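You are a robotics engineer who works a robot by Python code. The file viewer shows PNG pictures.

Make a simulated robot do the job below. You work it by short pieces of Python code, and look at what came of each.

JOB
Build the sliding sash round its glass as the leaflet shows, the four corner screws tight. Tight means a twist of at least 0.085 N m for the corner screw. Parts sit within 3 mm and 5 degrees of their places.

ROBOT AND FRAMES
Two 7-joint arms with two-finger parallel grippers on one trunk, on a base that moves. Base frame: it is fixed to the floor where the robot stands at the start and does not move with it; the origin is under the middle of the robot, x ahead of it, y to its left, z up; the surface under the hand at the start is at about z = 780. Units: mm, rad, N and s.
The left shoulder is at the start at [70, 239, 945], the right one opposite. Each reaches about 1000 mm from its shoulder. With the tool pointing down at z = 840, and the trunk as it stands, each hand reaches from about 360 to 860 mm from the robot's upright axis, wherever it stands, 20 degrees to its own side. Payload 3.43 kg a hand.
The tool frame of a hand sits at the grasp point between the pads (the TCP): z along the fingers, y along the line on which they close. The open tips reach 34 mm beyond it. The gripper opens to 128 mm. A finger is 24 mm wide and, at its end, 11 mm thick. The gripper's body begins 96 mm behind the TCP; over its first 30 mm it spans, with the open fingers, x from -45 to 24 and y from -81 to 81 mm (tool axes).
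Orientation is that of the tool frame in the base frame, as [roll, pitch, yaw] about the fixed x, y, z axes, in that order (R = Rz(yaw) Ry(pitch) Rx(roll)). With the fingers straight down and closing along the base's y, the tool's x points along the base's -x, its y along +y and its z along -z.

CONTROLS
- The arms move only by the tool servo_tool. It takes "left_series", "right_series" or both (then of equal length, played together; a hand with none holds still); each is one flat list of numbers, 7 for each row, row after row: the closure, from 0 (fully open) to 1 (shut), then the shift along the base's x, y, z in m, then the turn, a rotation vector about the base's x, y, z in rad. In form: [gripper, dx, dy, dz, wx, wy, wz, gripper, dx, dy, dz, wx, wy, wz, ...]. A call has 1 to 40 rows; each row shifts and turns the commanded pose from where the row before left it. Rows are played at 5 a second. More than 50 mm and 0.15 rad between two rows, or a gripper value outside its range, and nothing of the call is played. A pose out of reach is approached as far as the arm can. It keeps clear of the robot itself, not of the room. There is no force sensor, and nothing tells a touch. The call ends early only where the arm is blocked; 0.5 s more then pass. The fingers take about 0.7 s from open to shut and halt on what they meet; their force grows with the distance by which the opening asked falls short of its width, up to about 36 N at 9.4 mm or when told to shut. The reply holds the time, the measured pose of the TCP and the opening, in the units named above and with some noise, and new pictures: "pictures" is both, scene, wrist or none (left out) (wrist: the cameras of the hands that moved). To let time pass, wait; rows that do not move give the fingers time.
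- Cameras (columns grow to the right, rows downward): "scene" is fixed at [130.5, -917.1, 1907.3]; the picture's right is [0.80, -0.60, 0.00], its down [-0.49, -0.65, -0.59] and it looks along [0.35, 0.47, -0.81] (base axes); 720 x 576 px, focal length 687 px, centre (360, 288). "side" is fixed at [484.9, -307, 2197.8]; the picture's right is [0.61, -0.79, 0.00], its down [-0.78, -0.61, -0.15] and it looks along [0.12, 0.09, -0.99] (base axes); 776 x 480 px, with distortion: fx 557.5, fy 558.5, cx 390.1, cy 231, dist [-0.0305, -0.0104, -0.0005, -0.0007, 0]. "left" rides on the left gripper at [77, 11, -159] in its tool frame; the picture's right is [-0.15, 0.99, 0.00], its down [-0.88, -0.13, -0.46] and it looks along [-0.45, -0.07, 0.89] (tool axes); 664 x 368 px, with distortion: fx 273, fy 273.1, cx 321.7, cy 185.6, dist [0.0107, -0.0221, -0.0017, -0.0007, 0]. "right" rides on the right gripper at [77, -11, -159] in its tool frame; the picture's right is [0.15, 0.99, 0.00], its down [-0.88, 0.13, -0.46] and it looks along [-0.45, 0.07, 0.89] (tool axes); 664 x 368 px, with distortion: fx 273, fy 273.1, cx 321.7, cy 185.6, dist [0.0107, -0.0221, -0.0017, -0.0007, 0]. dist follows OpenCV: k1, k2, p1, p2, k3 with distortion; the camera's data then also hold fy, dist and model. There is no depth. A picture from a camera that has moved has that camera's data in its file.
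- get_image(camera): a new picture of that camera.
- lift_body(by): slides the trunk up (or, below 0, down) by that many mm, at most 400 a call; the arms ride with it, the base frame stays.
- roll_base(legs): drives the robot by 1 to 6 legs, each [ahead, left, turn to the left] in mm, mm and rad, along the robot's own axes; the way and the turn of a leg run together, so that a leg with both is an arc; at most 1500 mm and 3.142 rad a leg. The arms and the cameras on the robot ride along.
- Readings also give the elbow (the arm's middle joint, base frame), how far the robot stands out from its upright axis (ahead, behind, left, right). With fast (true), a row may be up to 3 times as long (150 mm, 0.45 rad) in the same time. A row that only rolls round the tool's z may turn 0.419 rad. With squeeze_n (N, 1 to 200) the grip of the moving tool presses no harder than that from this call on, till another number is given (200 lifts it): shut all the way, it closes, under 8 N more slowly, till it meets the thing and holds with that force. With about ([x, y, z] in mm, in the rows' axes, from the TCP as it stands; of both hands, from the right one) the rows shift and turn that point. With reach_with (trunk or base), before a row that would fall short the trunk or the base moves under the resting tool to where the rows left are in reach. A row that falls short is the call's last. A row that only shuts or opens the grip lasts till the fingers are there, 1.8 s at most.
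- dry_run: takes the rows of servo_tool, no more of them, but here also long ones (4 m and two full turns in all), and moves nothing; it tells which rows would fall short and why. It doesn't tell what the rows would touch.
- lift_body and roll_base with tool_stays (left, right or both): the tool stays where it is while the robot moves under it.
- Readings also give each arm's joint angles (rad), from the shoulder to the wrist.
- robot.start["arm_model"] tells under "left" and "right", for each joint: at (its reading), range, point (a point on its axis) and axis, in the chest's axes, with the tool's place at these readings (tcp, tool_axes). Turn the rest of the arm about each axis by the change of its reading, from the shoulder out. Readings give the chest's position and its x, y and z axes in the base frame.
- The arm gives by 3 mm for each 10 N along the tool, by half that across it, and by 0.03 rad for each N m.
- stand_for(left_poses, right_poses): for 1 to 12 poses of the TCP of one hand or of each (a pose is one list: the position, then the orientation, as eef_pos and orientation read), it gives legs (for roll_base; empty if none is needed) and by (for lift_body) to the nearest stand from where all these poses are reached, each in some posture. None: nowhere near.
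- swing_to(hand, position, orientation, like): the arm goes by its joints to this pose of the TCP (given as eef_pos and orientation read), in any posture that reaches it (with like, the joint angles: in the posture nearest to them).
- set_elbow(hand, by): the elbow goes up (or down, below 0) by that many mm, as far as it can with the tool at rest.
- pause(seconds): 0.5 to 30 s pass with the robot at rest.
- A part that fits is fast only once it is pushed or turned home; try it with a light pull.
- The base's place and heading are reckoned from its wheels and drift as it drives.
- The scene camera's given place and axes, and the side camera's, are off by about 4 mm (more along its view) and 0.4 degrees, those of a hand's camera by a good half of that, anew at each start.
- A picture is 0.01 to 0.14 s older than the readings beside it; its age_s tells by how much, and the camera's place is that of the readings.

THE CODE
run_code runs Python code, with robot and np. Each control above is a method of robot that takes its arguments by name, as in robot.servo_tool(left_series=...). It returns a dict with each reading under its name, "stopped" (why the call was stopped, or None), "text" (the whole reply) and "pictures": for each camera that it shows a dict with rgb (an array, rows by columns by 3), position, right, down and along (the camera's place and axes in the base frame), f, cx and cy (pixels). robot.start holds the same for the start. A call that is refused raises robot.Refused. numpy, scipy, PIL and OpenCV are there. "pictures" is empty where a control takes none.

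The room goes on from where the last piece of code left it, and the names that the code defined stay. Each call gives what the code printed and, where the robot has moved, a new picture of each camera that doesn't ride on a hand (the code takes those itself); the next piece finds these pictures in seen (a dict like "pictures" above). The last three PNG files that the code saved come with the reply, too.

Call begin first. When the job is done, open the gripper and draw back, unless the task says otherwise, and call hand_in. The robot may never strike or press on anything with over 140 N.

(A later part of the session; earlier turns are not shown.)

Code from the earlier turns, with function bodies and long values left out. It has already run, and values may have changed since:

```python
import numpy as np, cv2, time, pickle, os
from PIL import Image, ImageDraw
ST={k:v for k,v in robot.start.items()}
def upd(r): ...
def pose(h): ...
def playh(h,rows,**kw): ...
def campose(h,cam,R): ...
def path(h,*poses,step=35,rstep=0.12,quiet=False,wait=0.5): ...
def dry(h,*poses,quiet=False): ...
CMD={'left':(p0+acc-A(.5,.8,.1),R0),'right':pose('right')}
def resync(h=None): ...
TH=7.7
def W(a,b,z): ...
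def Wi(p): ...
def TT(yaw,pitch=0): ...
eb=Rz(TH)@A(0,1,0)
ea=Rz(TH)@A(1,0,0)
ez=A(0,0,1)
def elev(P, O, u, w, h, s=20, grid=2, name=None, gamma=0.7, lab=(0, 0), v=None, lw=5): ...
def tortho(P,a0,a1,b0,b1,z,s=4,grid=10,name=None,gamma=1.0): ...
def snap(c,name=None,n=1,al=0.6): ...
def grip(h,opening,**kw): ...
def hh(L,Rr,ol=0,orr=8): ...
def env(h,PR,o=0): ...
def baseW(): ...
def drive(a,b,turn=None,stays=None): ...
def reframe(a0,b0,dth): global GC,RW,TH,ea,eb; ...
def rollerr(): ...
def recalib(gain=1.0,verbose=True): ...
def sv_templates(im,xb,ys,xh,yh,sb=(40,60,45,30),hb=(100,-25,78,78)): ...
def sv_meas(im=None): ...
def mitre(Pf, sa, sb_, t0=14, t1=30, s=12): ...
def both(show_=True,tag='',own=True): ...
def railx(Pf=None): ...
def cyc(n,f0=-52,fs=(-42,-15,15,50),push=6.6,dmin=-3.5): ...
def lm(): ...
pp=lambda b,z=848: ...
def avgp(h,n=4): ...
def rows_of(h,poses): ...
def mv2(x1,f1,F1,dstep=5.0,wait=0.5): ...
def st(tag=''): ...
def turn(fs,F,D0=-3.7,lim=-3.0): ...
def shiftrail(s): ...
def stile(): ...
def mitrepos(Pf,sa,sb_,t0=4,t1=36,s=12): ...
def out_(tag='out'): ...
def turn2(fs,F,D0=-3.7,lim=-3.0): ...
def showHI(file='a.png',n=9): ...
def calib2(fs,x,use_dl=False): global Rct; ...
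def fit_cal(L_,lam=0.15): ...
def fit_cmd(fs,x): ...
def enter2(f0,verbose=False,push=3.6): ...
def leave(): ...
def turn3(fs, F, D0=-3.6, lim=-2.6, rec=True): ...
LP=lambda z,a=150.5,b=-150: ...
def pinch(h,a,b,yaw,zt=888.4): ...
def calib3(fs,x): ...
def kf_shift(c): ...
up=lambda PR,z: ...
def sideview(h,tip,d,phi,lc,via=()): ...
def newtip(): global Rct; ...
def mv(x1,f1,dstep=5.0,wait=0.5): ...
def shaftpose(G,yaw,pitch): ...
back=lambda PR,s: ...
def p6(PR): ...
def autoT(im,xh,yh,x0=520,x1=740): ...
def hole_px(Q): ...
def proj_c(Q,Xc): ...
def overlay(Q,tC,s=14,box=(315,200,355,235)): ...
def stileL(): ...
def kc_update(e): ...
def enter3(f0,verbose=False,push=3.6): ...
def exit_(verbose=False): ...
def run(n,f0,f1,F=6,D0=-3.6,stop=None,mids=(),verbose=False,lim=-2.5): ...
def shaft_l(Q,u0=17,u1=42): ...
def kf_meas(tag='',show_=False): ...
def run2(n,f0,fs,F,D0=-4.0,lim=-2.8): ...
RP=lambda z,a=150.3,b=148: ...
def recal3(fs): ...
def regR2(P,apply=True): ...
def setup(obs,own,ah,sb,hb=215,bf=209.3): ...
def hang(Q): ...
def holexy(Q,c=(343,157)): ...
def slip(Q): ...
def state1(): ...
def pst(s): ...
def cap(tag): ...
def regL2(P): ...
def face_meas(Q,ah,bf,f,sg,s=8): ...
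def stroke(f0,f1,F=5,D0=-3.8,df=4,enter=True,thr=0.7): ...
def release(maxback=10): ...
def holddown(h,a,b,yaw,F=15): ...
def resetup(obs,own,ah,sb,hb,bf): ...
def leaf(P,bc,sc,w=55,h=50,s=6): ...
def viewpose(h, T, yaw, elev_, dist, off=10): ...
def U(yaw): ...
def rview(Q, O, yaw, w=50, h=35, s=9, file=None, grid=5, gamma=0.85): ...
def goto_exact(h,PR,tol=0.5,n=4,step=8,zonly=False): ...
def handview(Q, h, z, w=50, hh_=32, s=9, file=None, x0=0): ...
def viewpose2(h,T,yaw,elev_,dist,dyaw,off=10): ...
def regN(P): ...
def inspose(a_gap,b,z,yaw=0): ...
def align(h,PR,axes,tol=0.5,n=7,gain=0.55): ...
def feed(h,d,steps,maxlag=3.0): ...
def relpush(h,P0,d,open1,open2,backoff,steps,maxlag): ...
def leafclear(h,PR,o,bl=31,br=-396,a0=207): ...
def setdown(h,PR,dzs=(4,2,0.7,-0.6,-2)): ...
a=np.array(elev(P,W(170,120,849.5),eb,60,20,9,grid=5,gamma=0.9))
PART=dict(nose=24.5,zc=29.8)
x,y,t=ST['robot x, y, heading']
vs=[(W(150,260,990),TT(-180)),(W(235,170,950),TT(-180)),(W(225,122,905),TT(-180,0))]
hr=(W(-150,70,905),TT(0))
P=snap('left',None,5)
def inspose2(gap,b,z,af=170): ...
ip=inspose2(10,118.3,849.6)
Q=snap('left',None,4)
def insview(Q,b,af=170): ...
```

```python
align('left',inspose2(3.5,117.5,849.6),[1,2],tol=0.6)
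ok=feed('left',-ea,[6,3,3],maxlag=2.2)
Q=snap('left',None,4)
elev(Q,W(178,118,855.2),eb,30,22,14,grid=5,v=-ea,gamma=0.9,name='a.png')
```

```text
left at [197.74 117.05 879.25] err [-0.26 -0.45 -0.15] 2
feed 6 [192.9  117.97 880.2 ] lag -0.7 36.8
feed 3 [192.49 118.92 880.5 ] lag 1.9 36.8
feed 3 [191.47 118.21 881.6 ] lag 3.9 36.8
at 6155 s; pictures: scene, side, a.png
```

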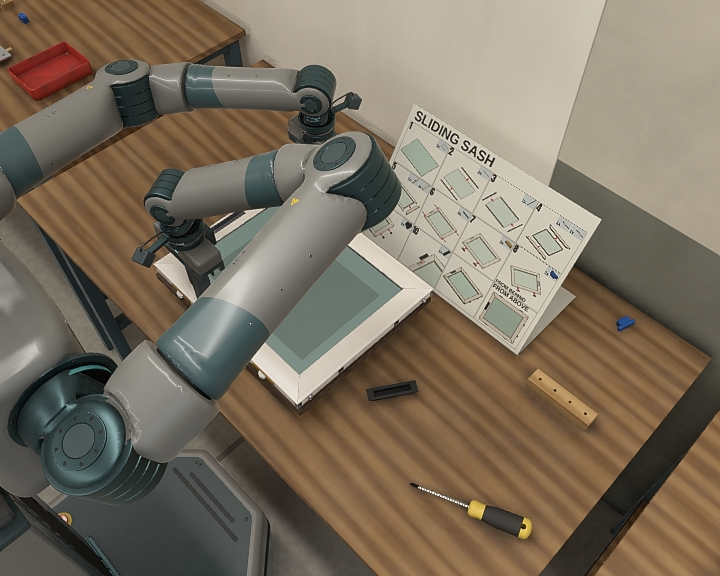

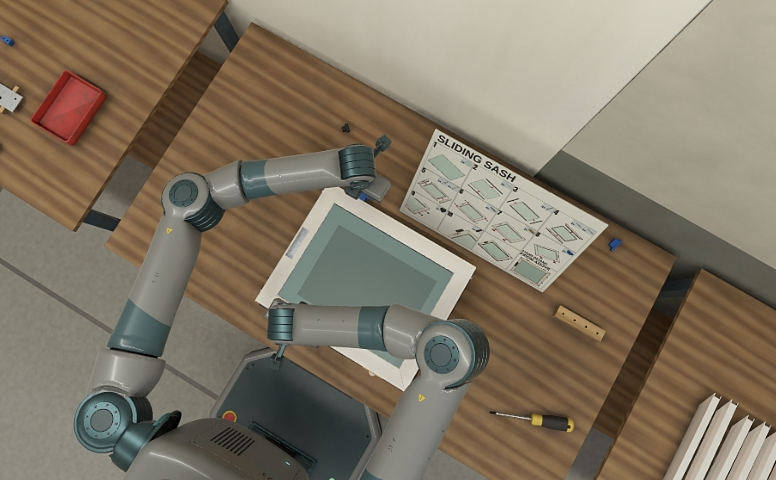

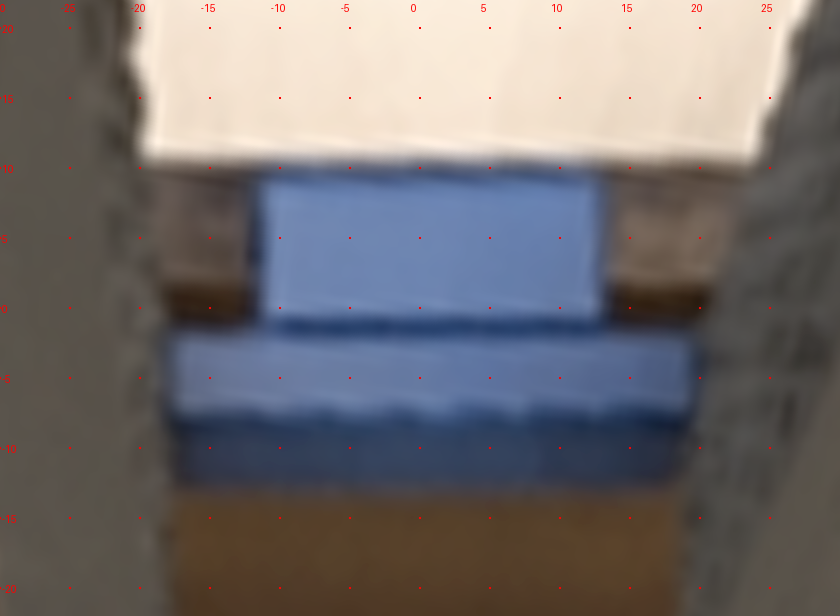

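```python
path('left',(CMD['left'][0]+ea*5.0-ez*1.2-eb*0.7,CMD['left'][1]),quiet=True,step=2); print(avgp('left',2),Wi(CMD['left'][0]))
ok=feed('left',-ea,[2,2,2,2],maxlag=2.0)
Q=snap('left',None,4)
elev(Q,W(178,118,855.2),eb,30,22,14,grid=5,v=-ea,gamma=0.9,name='a.png')
```

```text
[192.94 118.32 880.3 ] [192.615 116.314 877.874]
feed 2 [190.24 117.98 878.6 ] lag -0.3 36.8
feed 2 [187.44 118.6  878.9 ] lag -1.2 36.8
feed 2 [184.77 117.96 878.3 ] lag -1.8 36.8
feed 2 [183.86 117.45 878.8 ] lag -0.8 36.8
at 6167 s; pictures: scene, side, a.png
```

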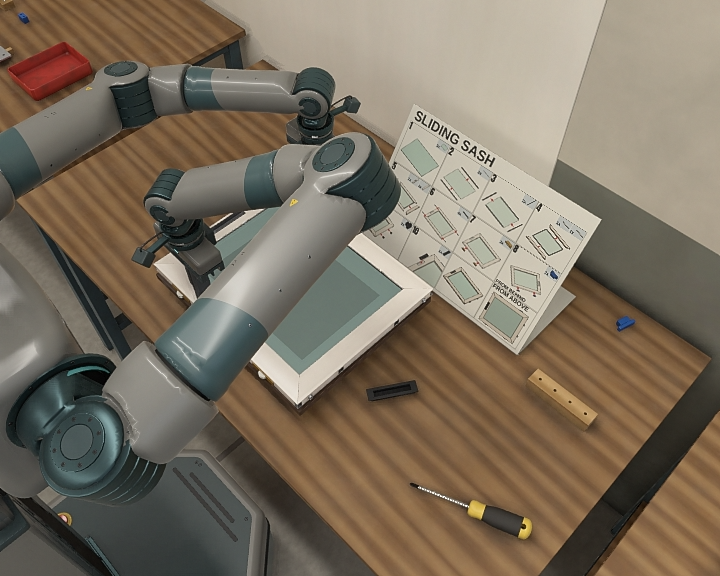

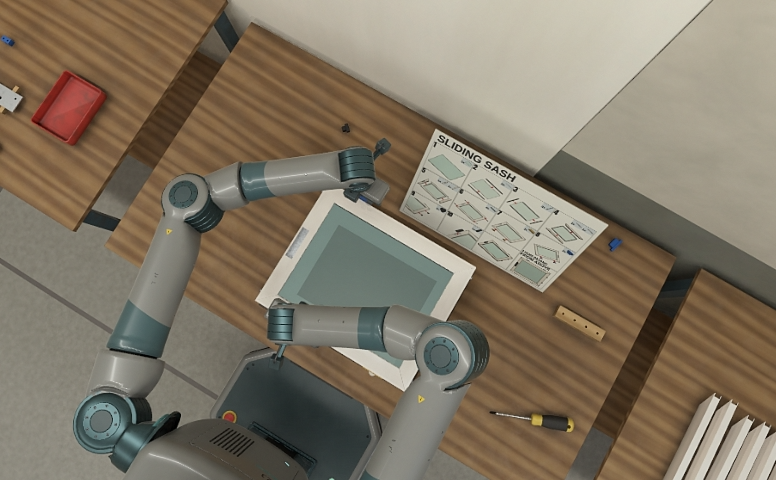

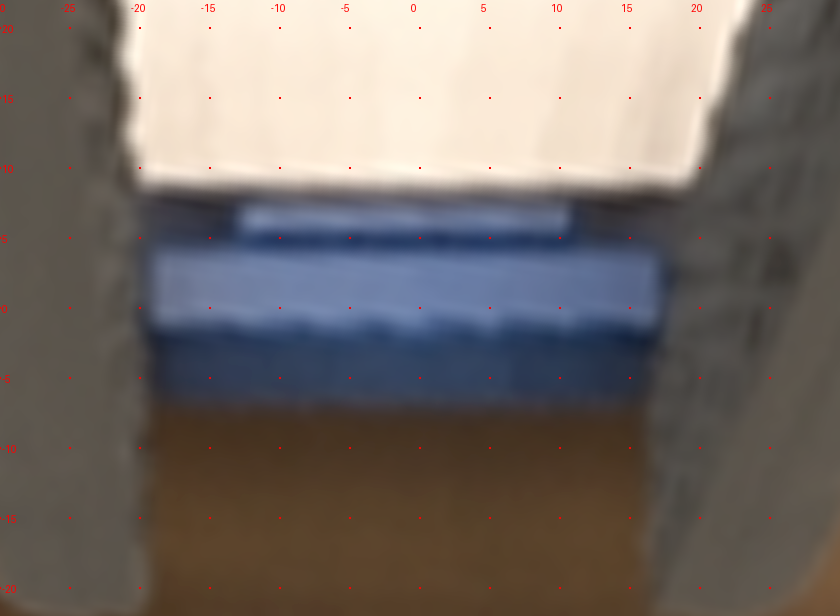

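```python
grip('left',42); grip('left',48)
path('left',(W(200,117.5,878.6),TT(-180.2)),quiet=True,step=4)
grip('left',10); print(avgp('left',2))
feed('left',-ea,[6,3,2,2,2,1.5,1.5,1.5],maxlag=4.0); print(avgp('right',1))
path('left',(W(203,117.5,879),TT(-180.2)),quiet=True,step=6)
grip('left',48)
Q=snap('left',None,4)
elev(Q,W(178,118,855.2),eb,30,22,14,grid=5,v=-ea,gamma=0.9,name='a.png')
```

```text
left opening 42.0
left opening 47.6
left opening 9.6
[197.41 119.84 880.05]
feed 6 [192.22 117.64 879.9 ] lag -1.7 9.6
feed 3 [189.3  119.18 879.4 ] lag -1.7 9.6
feed 2 [188.69 119.09 879.7 ] lag -0.3 9.7
feed 2 [188.39 119.11 879.7 ] lag 1.4 9.7
feed 2 [188.34 118.52 879.5 ] lag 3.3 9.7
feed 1.5 [188.14 118.54 879.5 ] lag 4.6 9.7
[-148.76   70.94  891.  ]
left opening 47.4
at 6192 s; pictures: scene, side, a.png
```

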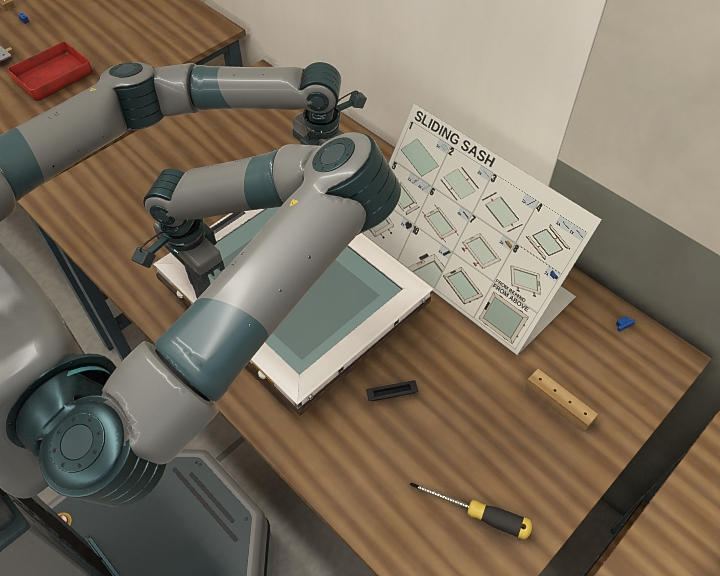

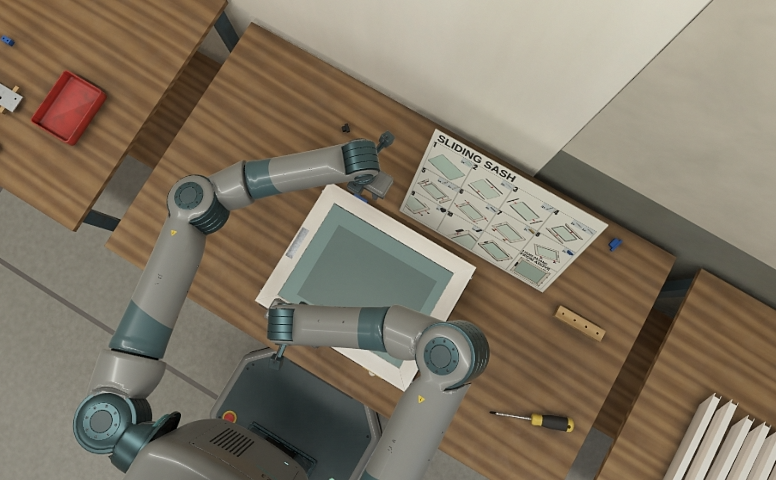

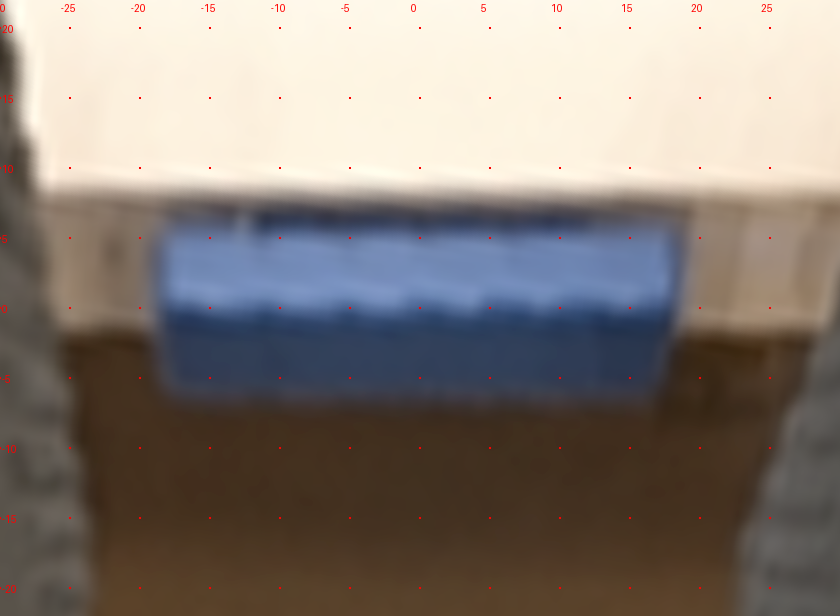

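```python
def pulltest(h,PR,d,o1,o2,sq=3,n=8):
    align(h,PR,[0,1,2],tol=1.2,n=3)
    grip(h,o1); grip(h,0,squeeze_n=sq); print(avgp(h,1))
    g=1.0
    for k in range(n//2):
        playh(h,[[1,*(-d*0.001),0,0,0]]*2,squeeze_n=sq); upd(robot.pause(seconds=0.5)); print(Wi(pose(h)[0]).round(1),'lag %.1f'%((CMD[h][0]-pose(h)[0])@d),ST[h+'_opening'])
        if ST[h+'_opening']<o1-10: break
    grip(h,o2,squeeze_n=200)
pulltest('left',(W(184.5,118,878.8),TT(-180.2)),-ea,41,48)
path('left',(W(203,117.5,882),TT(-180.2)),(W(200,130,940),TT(-180)),quiet=True,step=15)
lc=campose('left',W(173,125,1068),TT(-180,-3)); print(env('left',lc,48),hh(lc,CMD['right'],48,0))
path('left',up(lc,30),lc,quiet=True); P=snap('left',None,5)
elev(P,W(175,118,856),eb,30,14,16,grid=5,v=-ea,gamma=0.8,name='a.png')
```

```text
left at [183.9  118.35 879.35] err [-0.6   0.35  0.55] 2
left opening 40.5
left opening 37.8
[183.94 118.74 878.9 ]
[184.1 118.7 878.9] lag -4.1 37.8
[187.5 117.4 879.9] lag -2.7 37.8
[187.7 118.5 879.1] lag -4.5 37.7
[192.2 117.5 879. ] lag -2.0 9.1
left opening 47.9
{'table': 90, 'sash': 12, 'block': 525, 'leaf': 999} 145.0
at 6214 s; pictures: scene, side, a.png
```

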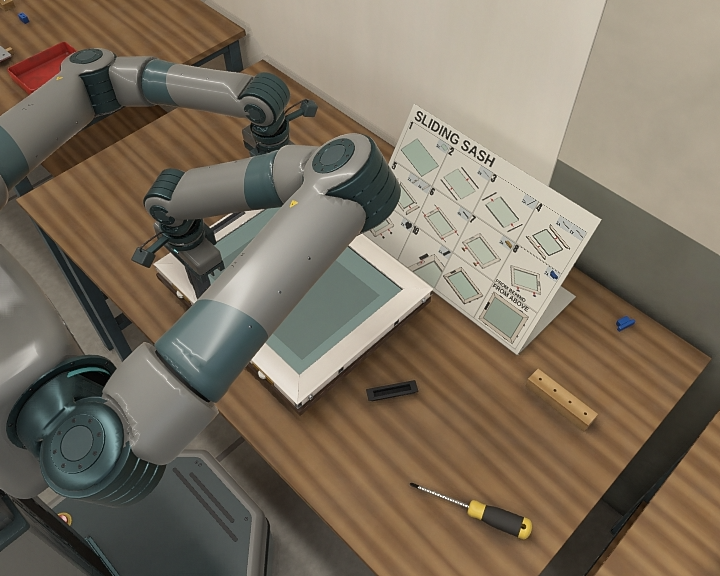

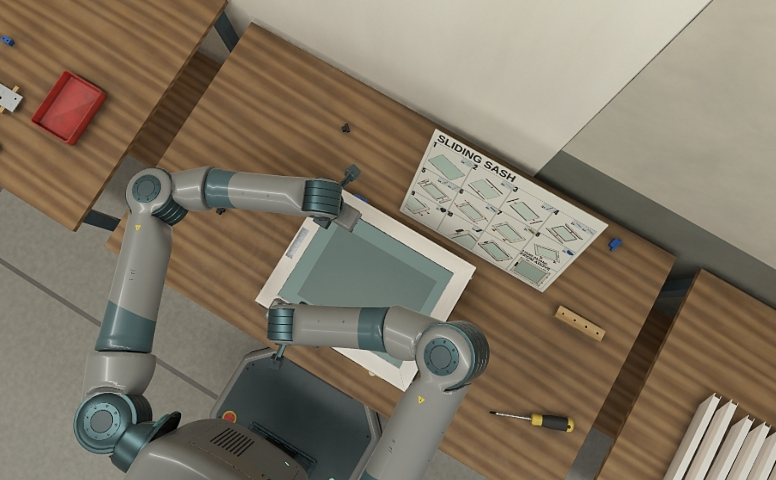

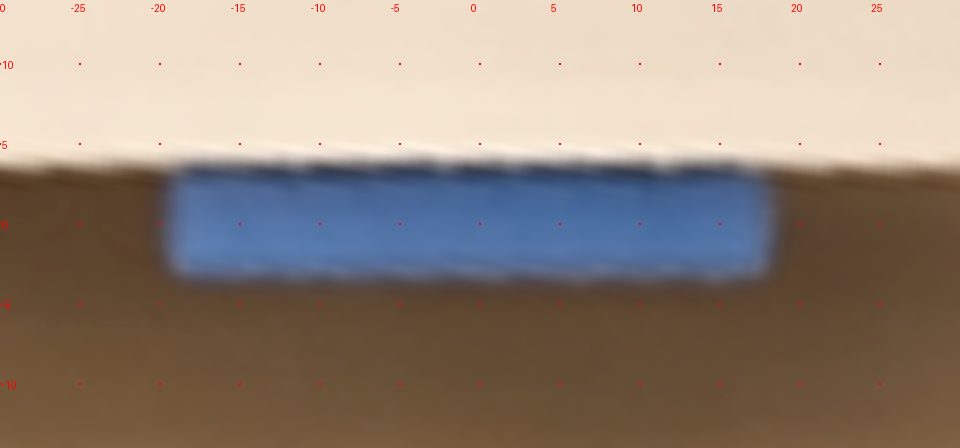

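```python
path('left',up(CMD['left'],60),(W(50,220,1030),TT(-120)),(W(-30,250,1060),TT(-30)),quiet=True); grip('left',0)
path('right',up(CMD['right'],16),quiet=True,step=6); path('right',up(CMD['right'],90),(W(-100,-150,1040),TT(0)),(W(-30,-260,1060),TT(0)),quiet=True)
r=upd(robot.lift_body(by=float(1120-ST['chest position'][2]))); resync()
drive(-600,0); drive(-600,-380); drive(-540,-380,turn=30)
grip('right',50)
vv=(W(270,-530,930),TT(10,12))
print(dry('right',(W(100,-500,1000),TT(20)),vv))
path('right',(W(100,-500,1000),TT(20)),vv,quiet=True)
Q=snap('right',None,4)
tortho(Q,200,520,-620,-360,790,s=3.4,grid=20,name='a.png')
```

```text
left opening 0.0
drive None [-603.    -0.     0.3] L [-108.  251. 1010.] R [-108. -262. 1009.]
drive None [-602.5 -377.9    0.1] L [-106. -132. 1010.] R [-109. -644. 1007.]
drive None [-539.4 -376.9   29.8] L [-230.   78. 1010.] R [  19. -369. 1007.]
right opening 50.2
4 rows: every row is in reach
True
at 6244 s; pictures: scene, side, a.png
```

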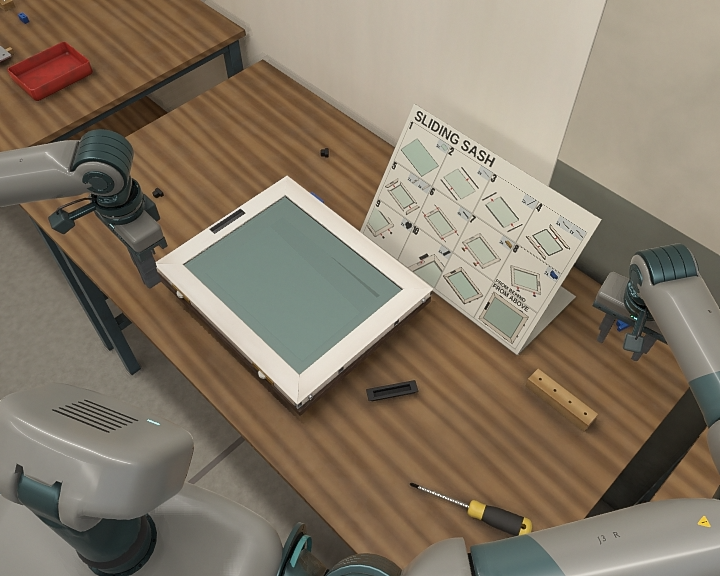

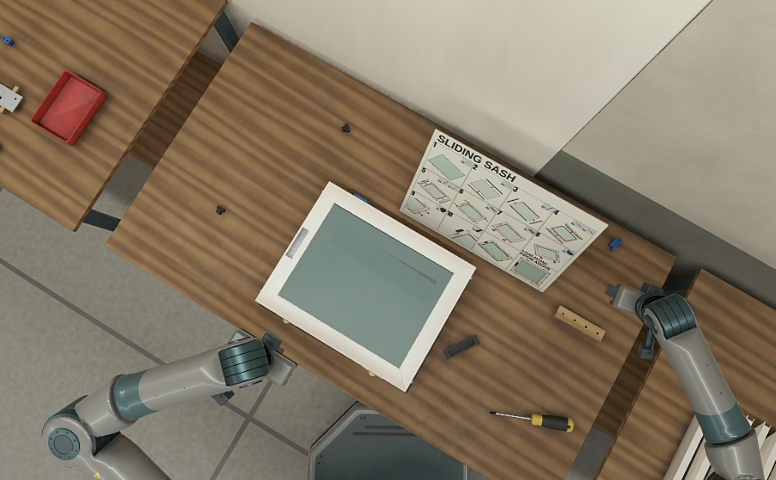

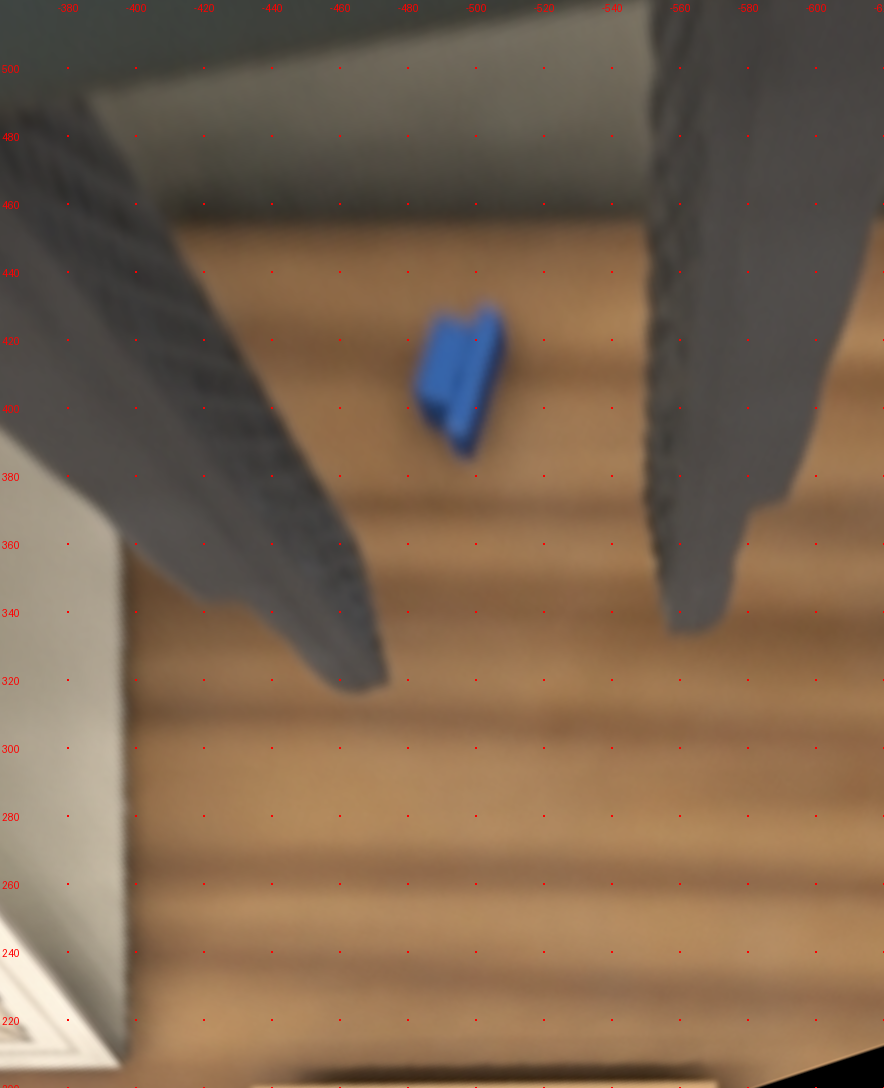

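```python
PC=W(411,-494,0)
def tipgrasp(PC,yaw,pitch,clear=1.4):
    s,c_=np.sin(np.radians(pitch)),np.cos(np.radians(pitch)); z=780.2+34*c_+12*abs(s)+clear
    return (PC-U(yaw)*(z-786)*s/c_+ez*z,TT(yaw,pitch))
for yaw,pitch in ((-14,25),(-5,25),(0,25),(5,25),(0,30),(0,20)):
    gp=tipgrasp(PC,yaw,pitch); print(yaw,pitch,Wi(gp[0]).round(),leafclear('right',gp,44,br=-397),leafclear('right',up(gp,30),44,br=-397),dry('right',up(gp,30),gp,quiet=True))
```

```text
-14 25 [ 397. -490.  817.] (0.0, 429) (0.0, 429) True
-5 25 [ 396. -493.  817.] (1.2, 424) (1.8, 424) True
0 25 [ 396. -494.  817.] (11.0, 422) (11.0, 422) True
5 25 [ 396. -495.  817.] (16.0, 424) (15.2, 424) True
0 30 [ 393. -494.  817.] (11.0, 420) (11.0, 420) True
0 20 [ 399. -494.  818.] (11.0, 422) (11.0, 422) True
at 6244 s; pictures: scene, side
```

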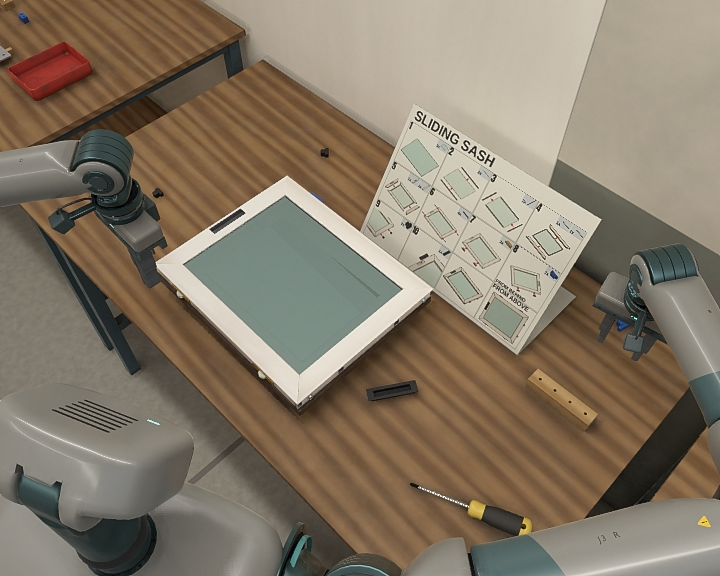

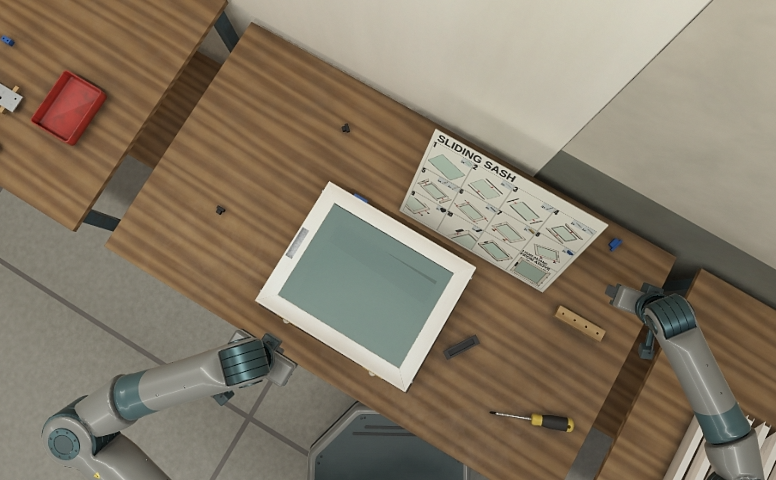

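```python
gp=tipgrasp(W(411,-500,0),3,22); print(leafclear('right',gp,56,br=-397))
grip('right',56)
path('right',(W(340,-530,880),TT(3,22)),(W(385,-515,850),TT(3,22)),quiet=True); path('right',up(gp,22),quiet=True,step=10)
Q=snap('right',None,4); print(avgp('right',2),Wi(gp[0]))
rview(Q,W(411,-500,791),3,w=60,h=35,file='a.png',s=8)
```

```text
(20.0, 424)
right opening 56.5
[ 397.83 -499.98  838.  ] [ 398.242 -500.669  817.62 ]
at 6250 s; pictures: scene, side, a.png
```

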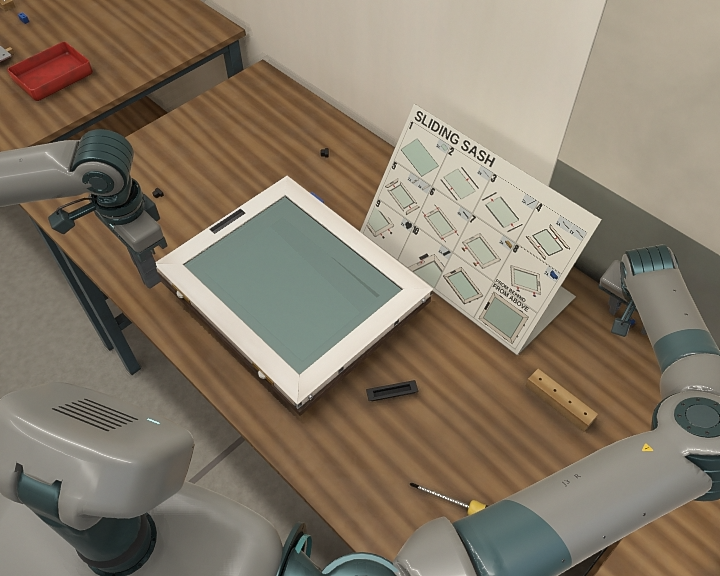

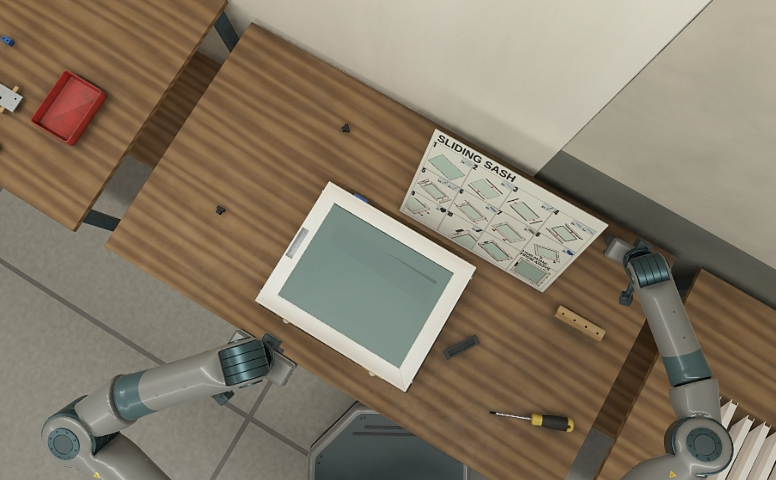

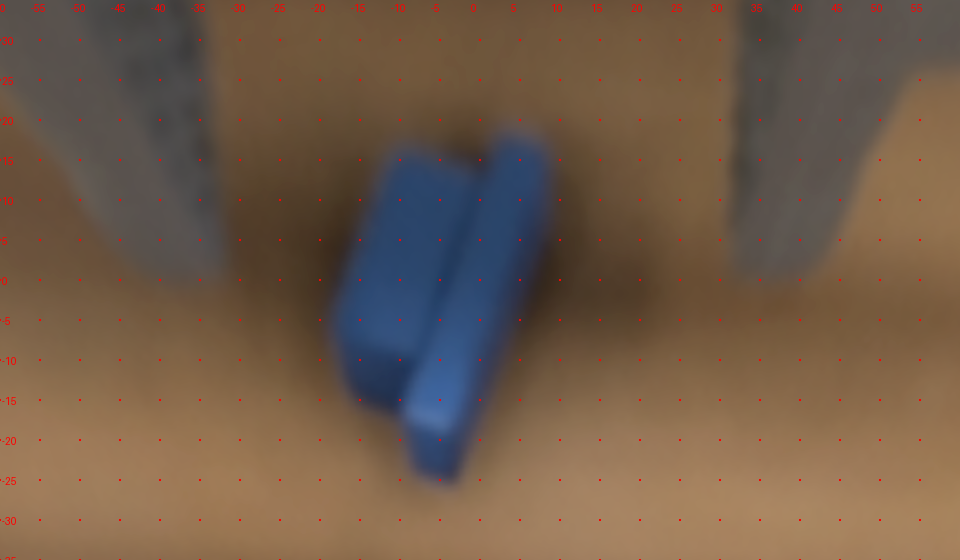

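```python
gp=(gp[0]+ea*1.5,gp[1])
path('right',up(gp,8),quiet=True,step=10); align('right',gp,[2],tol=0.8,n=4)
for o in (40,32,26,21): grip('right',o)
grip('right',0,squeeze_n=15)
zg=avgp('right',2)[2]
Q=snap('right',None,4); rview(Q,W(411,-500,791),3,w=60,h=35,file='a.png',s=8)
assert 17<ST['right_opening']<21
path('right',up(CMD['right'],15),quiet=True,step=8)
path('right',(W(340,-530,880),TT(3,22)),(W(200,-500,930),TT(-10,22)),quiet=True); print(ST['right_opening'])
```

```text
right at [ 399.88 -500.58  816.9 ] err [ 0.14  0.09 -0.72] 0
right opening 40.3
right opening 32.3
right opening 26.7
right opening 21.3
right opening 18.2
18.2
at 6268 s; pictures: scene, side, a.png
```

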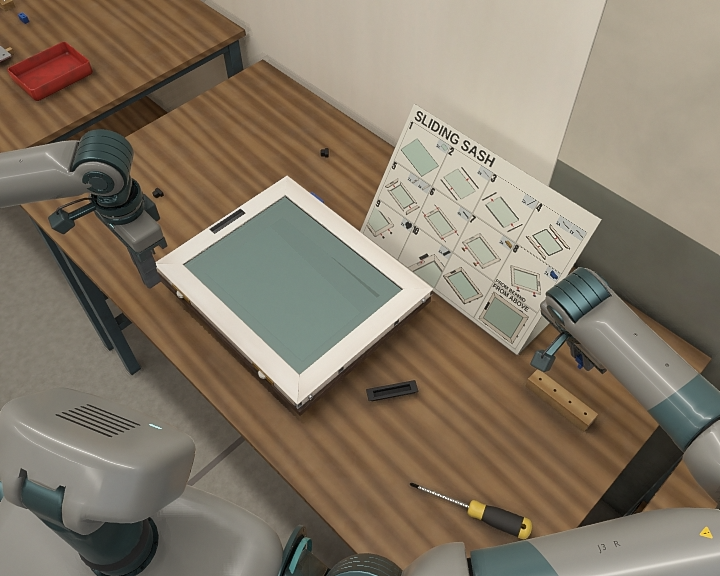

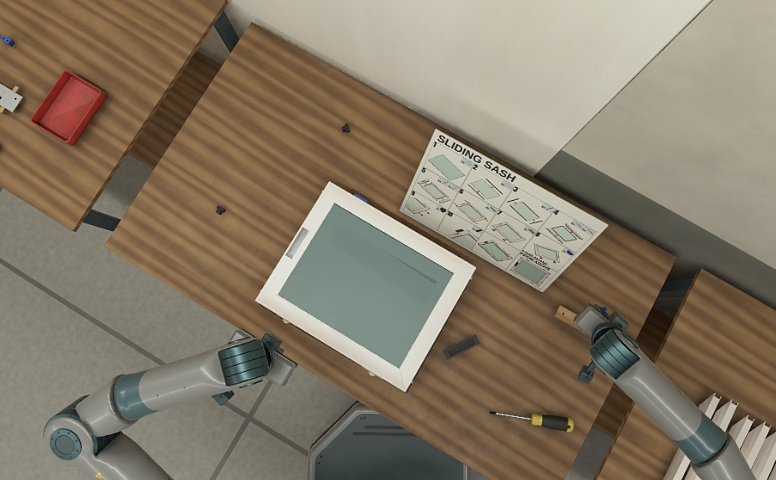

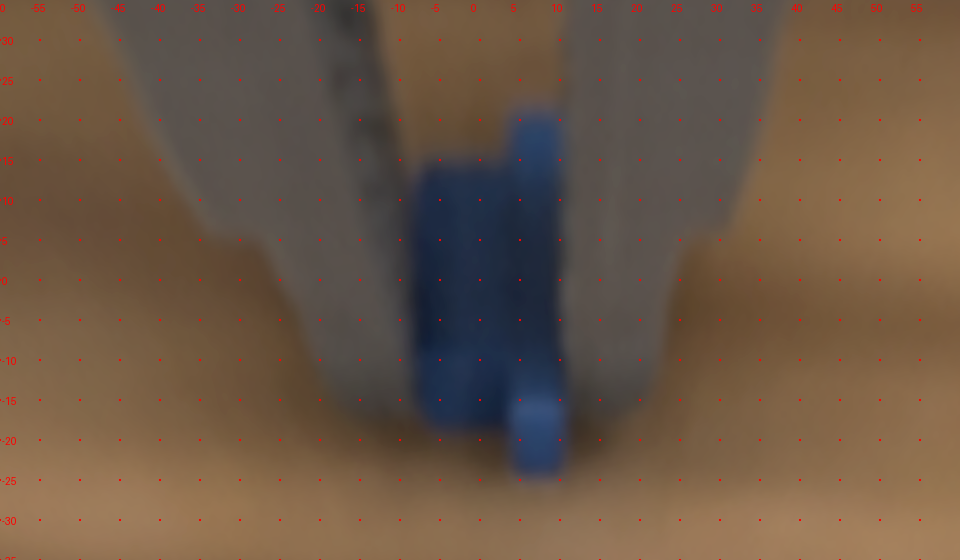

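```python
path('right',(W(60,-420,980),TT(0,22)),quiet=True)
r=upd(robot.lift_body(by=float(1170-ST['chest position'][2]))); resync()
x,y,t=ST['robot x, y, heading']; upd(robot.roll_base(legs=[[0.,0.,float(np.radians(TH)-t)]])); resync(); print(baseW(),Wi(pose('left')[0]),Wi(pose('right')[0]))
SP=W(70,-420,0); sp=tipgrasp(SP,-35,22); sp=(np.r_[sp[0][:2],zg],sp[1])
print(dry('right',up(sp,100),sp),env('right',sp,40))
path('right',up(sp,100),up(sp,10),quiet=True)
setdown('right',sp)
grip('right',24,squeeze_n=200); grip('right',34)
path('right',up(CMD['right'],30),quiet=True,step=10); path('right',up(CMD['right'],130),(W(-30,-660,1000),TT(0,0)),quiet=True); grip('right',0)
yw=55.0; HC2=SP-U(yw)*6; gp=(HC2-U(yw)*8.6+ez*815.6,TT(yw))
grip('left',52)
vs=[(W(0,-250,1000),TT(20)),up(gp,100),up(gp,22)]; print(dry('left',*vs,gp))
path('left',*vs,quiet=True)
Q=snap('left',None,4); rview(Q,HC2+ez*791,yw,w=45,h=30,file='a.png',s=11)
```

```text
[-540.2 -379.9   -0.7] [ -41.331 -140.561 1059.   ] [ -43.142 -715.789 1030.4  ]
4 rows: every row is in reach
True {'table': 1, 'sash': 101, 'block': 80, 'leaf': 101}
4 [  60.47 -414.    820.85]
2 [  59.76 -412.98  819.2 ]
0.7 [  60.52 -413.46  817.8 ]
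right opening 24.2
right opening 34.3
right opening 0.2
left opening 52.2
7 rows: every row is in reach
True
at 6303 s; pictures: scene, side, a.png
```

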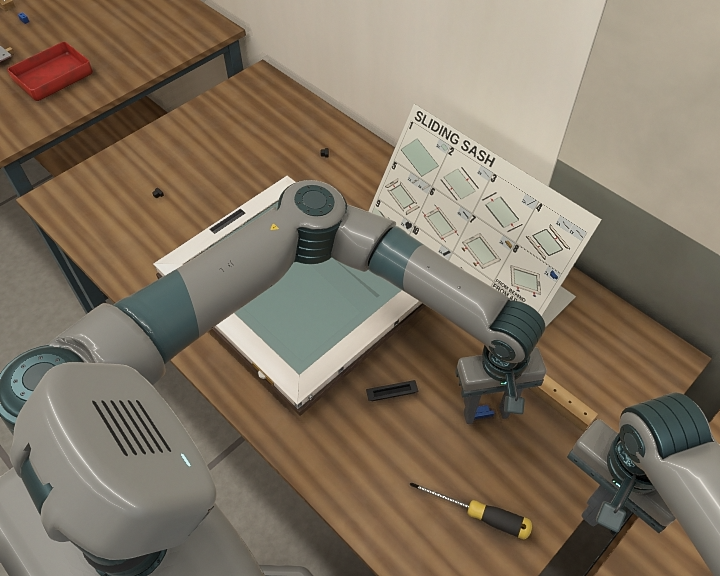

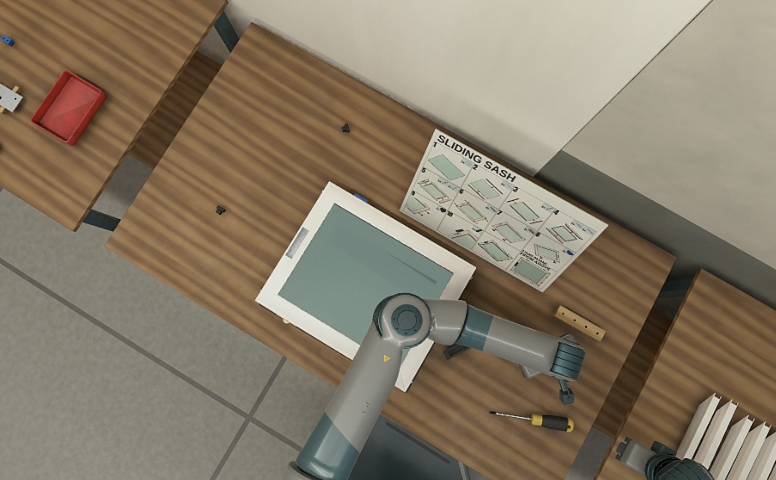

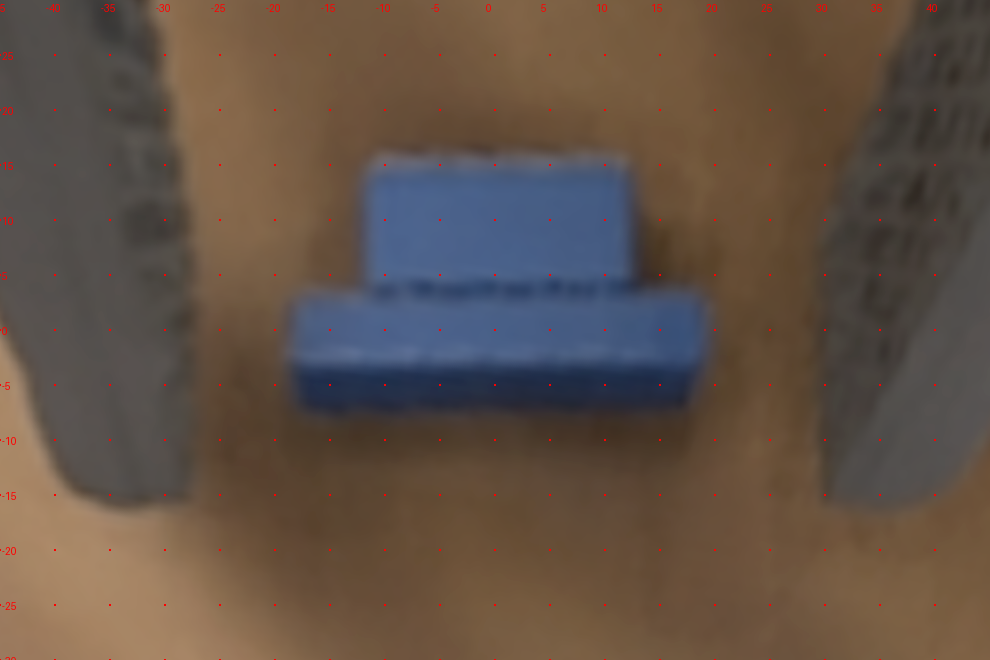

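```python
rt=np.cross(U(yw),ez); HC2=HC2+U(yw)*0.3+rt*0.5; yw=55.3
gp=(HC2-U(yw)*9.0+ez*815.6,TT(yw))
path('left',up(gp,8),quiet=True,step=10); align('left',gp,[0,1,2],tol=0.8,n=6)
for o in (44,39,34,0): grip('left',o)
pg=avgp('left',2); print(pg)
Q=snap('left',None,4); handview(Q,'left',pg[2]-790.5,w=40,hh_=25,s=10,file='b.png',x0=-8)
path('left',up(CMD['left'],15),quiet=True,step=8); path('left',up(CMD['left'],130),quiet=True)
vs=[(W(50,-280,980),TT(-20)),(W(70,-160,980),TT(-100)),(W(110,-120,970),TT(-180)),(W(200,-120,940),TT(-180)),(W(210,-120,905),TT(-180))]
print([leafclear('left',v,37,a0=203) for v in vs],dry('left',*vs))
path('left',*vs[:4],quiet=True)
P=snap('left',None,4)
tortho(P,100,260,-260,20,858,s=4,grid=10,name='a.png')
```

```text
left at [  62.17 -432.66  815.9 ] err [ 0.15 -0.3   0.3 ] 2
left opening 44.3
left opening 39.4
left opening 37.6
left opening 36.7
[  61.66 -430.7   815.3 ]
14 rows: every row is in reach
[(196.0, 126), (170.6, 162), (147.5, 215), (55.0, 305), (28.3, 315)] True
at 6332 s; pictures: scene, side, b.png, a.png
```

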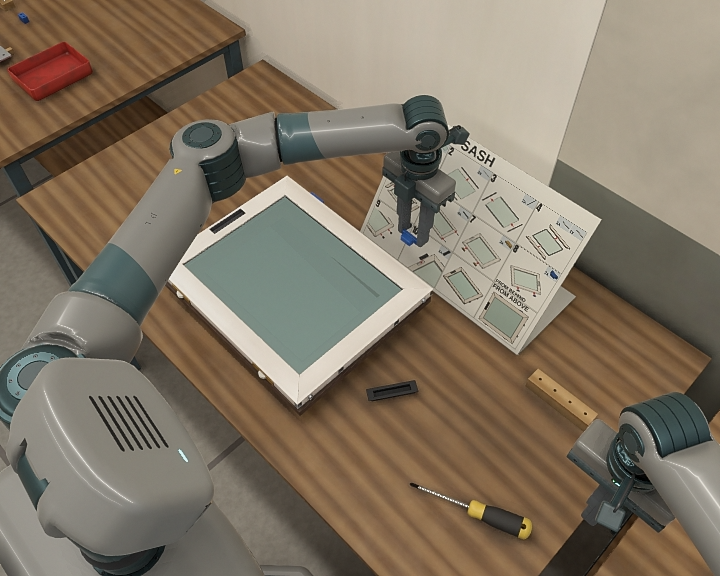

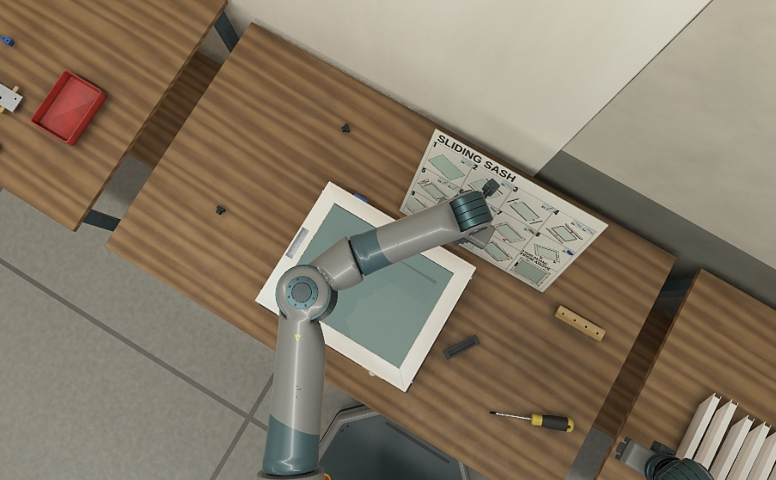

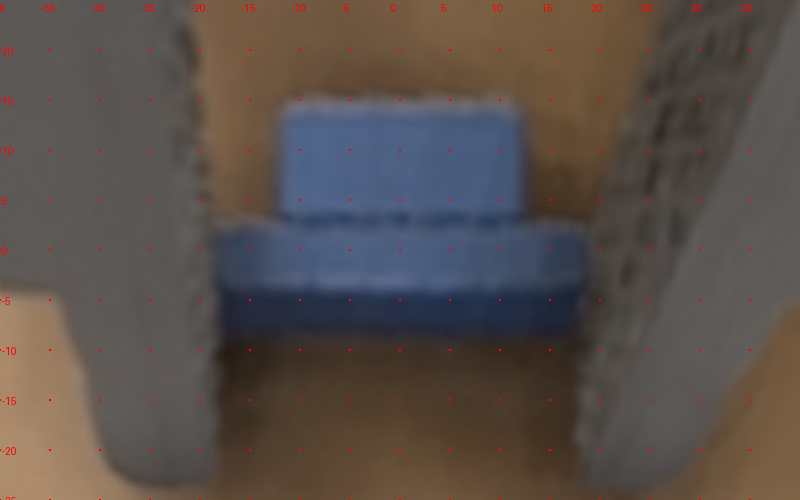

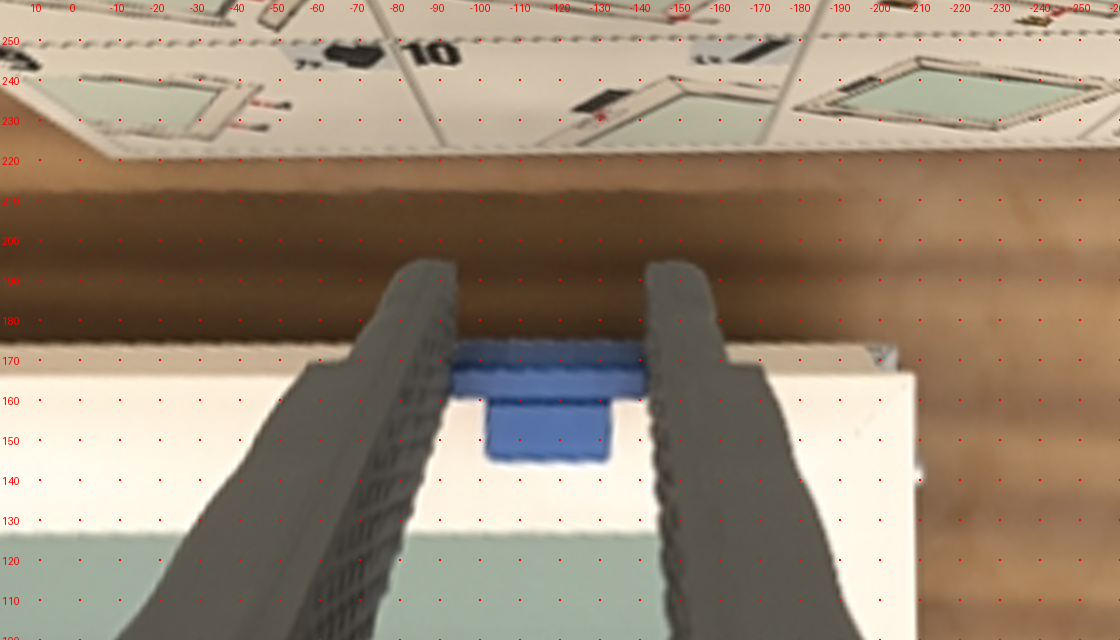

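```python
reframe(-3.5,0.9,0.0)
PART=dict(nose=23.8,zc=28.7)
hr=(W(-150,-150,905),TT(40)); print(dry('right',(W(-100,-400,1000),TT(20)),up(hr,70),hr))
path('right',(W(-100,-400,1000),TT(20)),up(hr,70),hr,quiet=True)
holddown('right',-150,-150,40,F=30)
ip=inspose2(9,-120,849.5); ip=(ip[0],TT(-180)); print(leafclear('left',ip,37,a0=208))
path('left',up(ip,30),up(ip,10),quiet=True,step=10); p=align('left',ip,[1,2],tol=0.9,n=3)
Q=snap('left',None,4); insview(Q,-120)
```

```text
GC [ 483.355 -233.841    0.   ] TH 5.556968370958769
7 rows: every row is in reach
True
897.0 [-147.69 -150.16  896.2 ]
894.5 [-148.87 -148.84  893.6 ]
892.0 [-149.43 -149.49  892.3 ]
889.5 [-149.32 -149.4   892.1 ]
888.0 [-149.33 -149.45  892.1 ]
886.5 [-149.33 -149.5   892.1 ]
885.0 [-149.33 -149.5   892.1 ]
883.5 [-149.33 -149.5   892.1 ]
882.0 [-149.33 -149.5   892.1 ]
(24.9, 308)
left at [ 202.37 -120.02  878.85] err [-0.43 -0.02  0.65] 0
at 6360 s; pictures: scene, side, a.png
```

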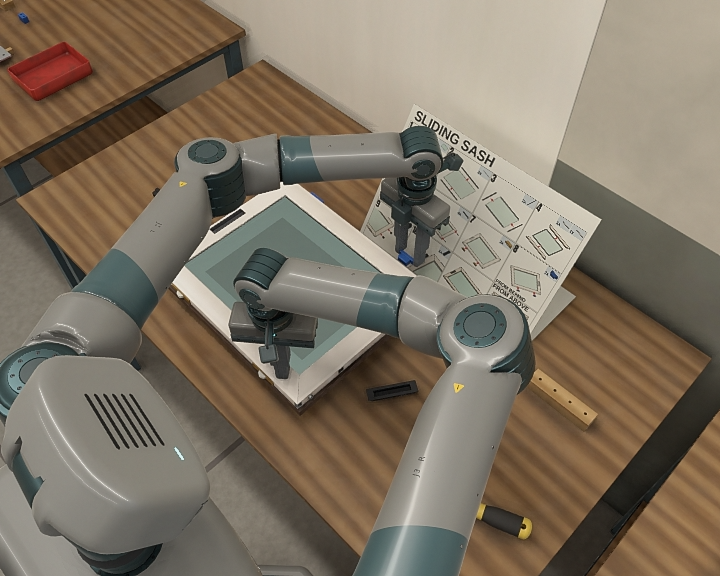

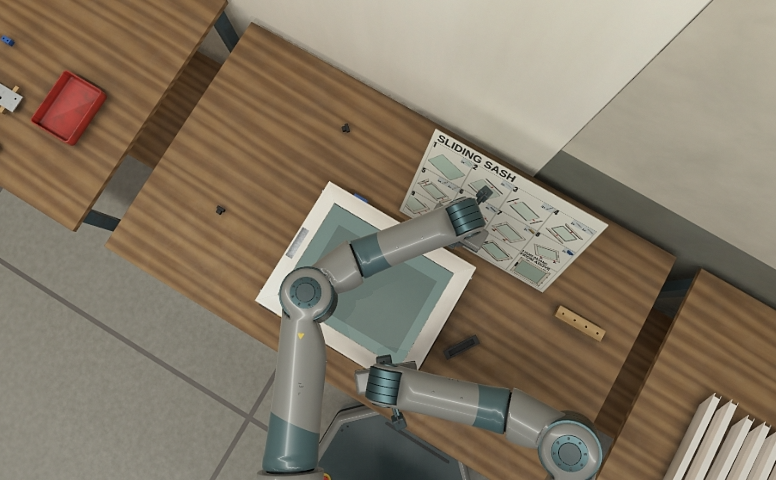

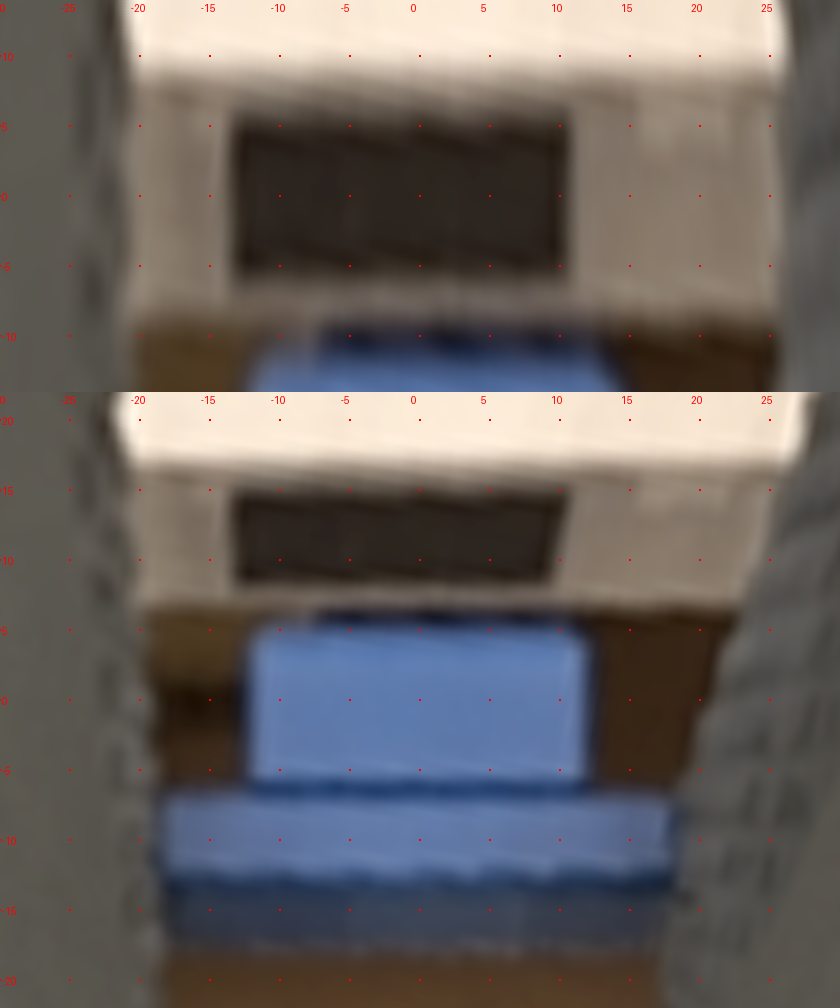

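```python
ip=inspose2(3.5,-121.3,849.5); ip=(ip[0],TT(-180))
align('left',ip,[1,2],tol=0.6)
ok=feed('left',-ea,[5,2.5,2.5,2.5,2],maxlag=1.8)
Q=snap('left',None,4)
elev(Q,W(178,-121,855.2),eb,30,22,14,grid=5,v=-ea,gamma=0.9,name='a.png')
```

```text
left at [ 196.08 -121.72  878.25] err [-1.22 -0.42  0.05] 3
feed 5 [ 192.89 -122.51  878.  ] lag 1.8 36.7
feed 2.5 [ 188.92 -122.03  879.1 ] lag 0.3 36.7
feed 2.5 [ 186.97 -121.34  877.9 ] lag 0.8 36.7
feed 2.5 [ 184.46 -121.89  877.2 ] lag 0.8 36.7
feed 2 [ 184.36 -120.88  878.75] lag 2.7 36.7
at 6380 s; pictures: scene, side, a.png
```

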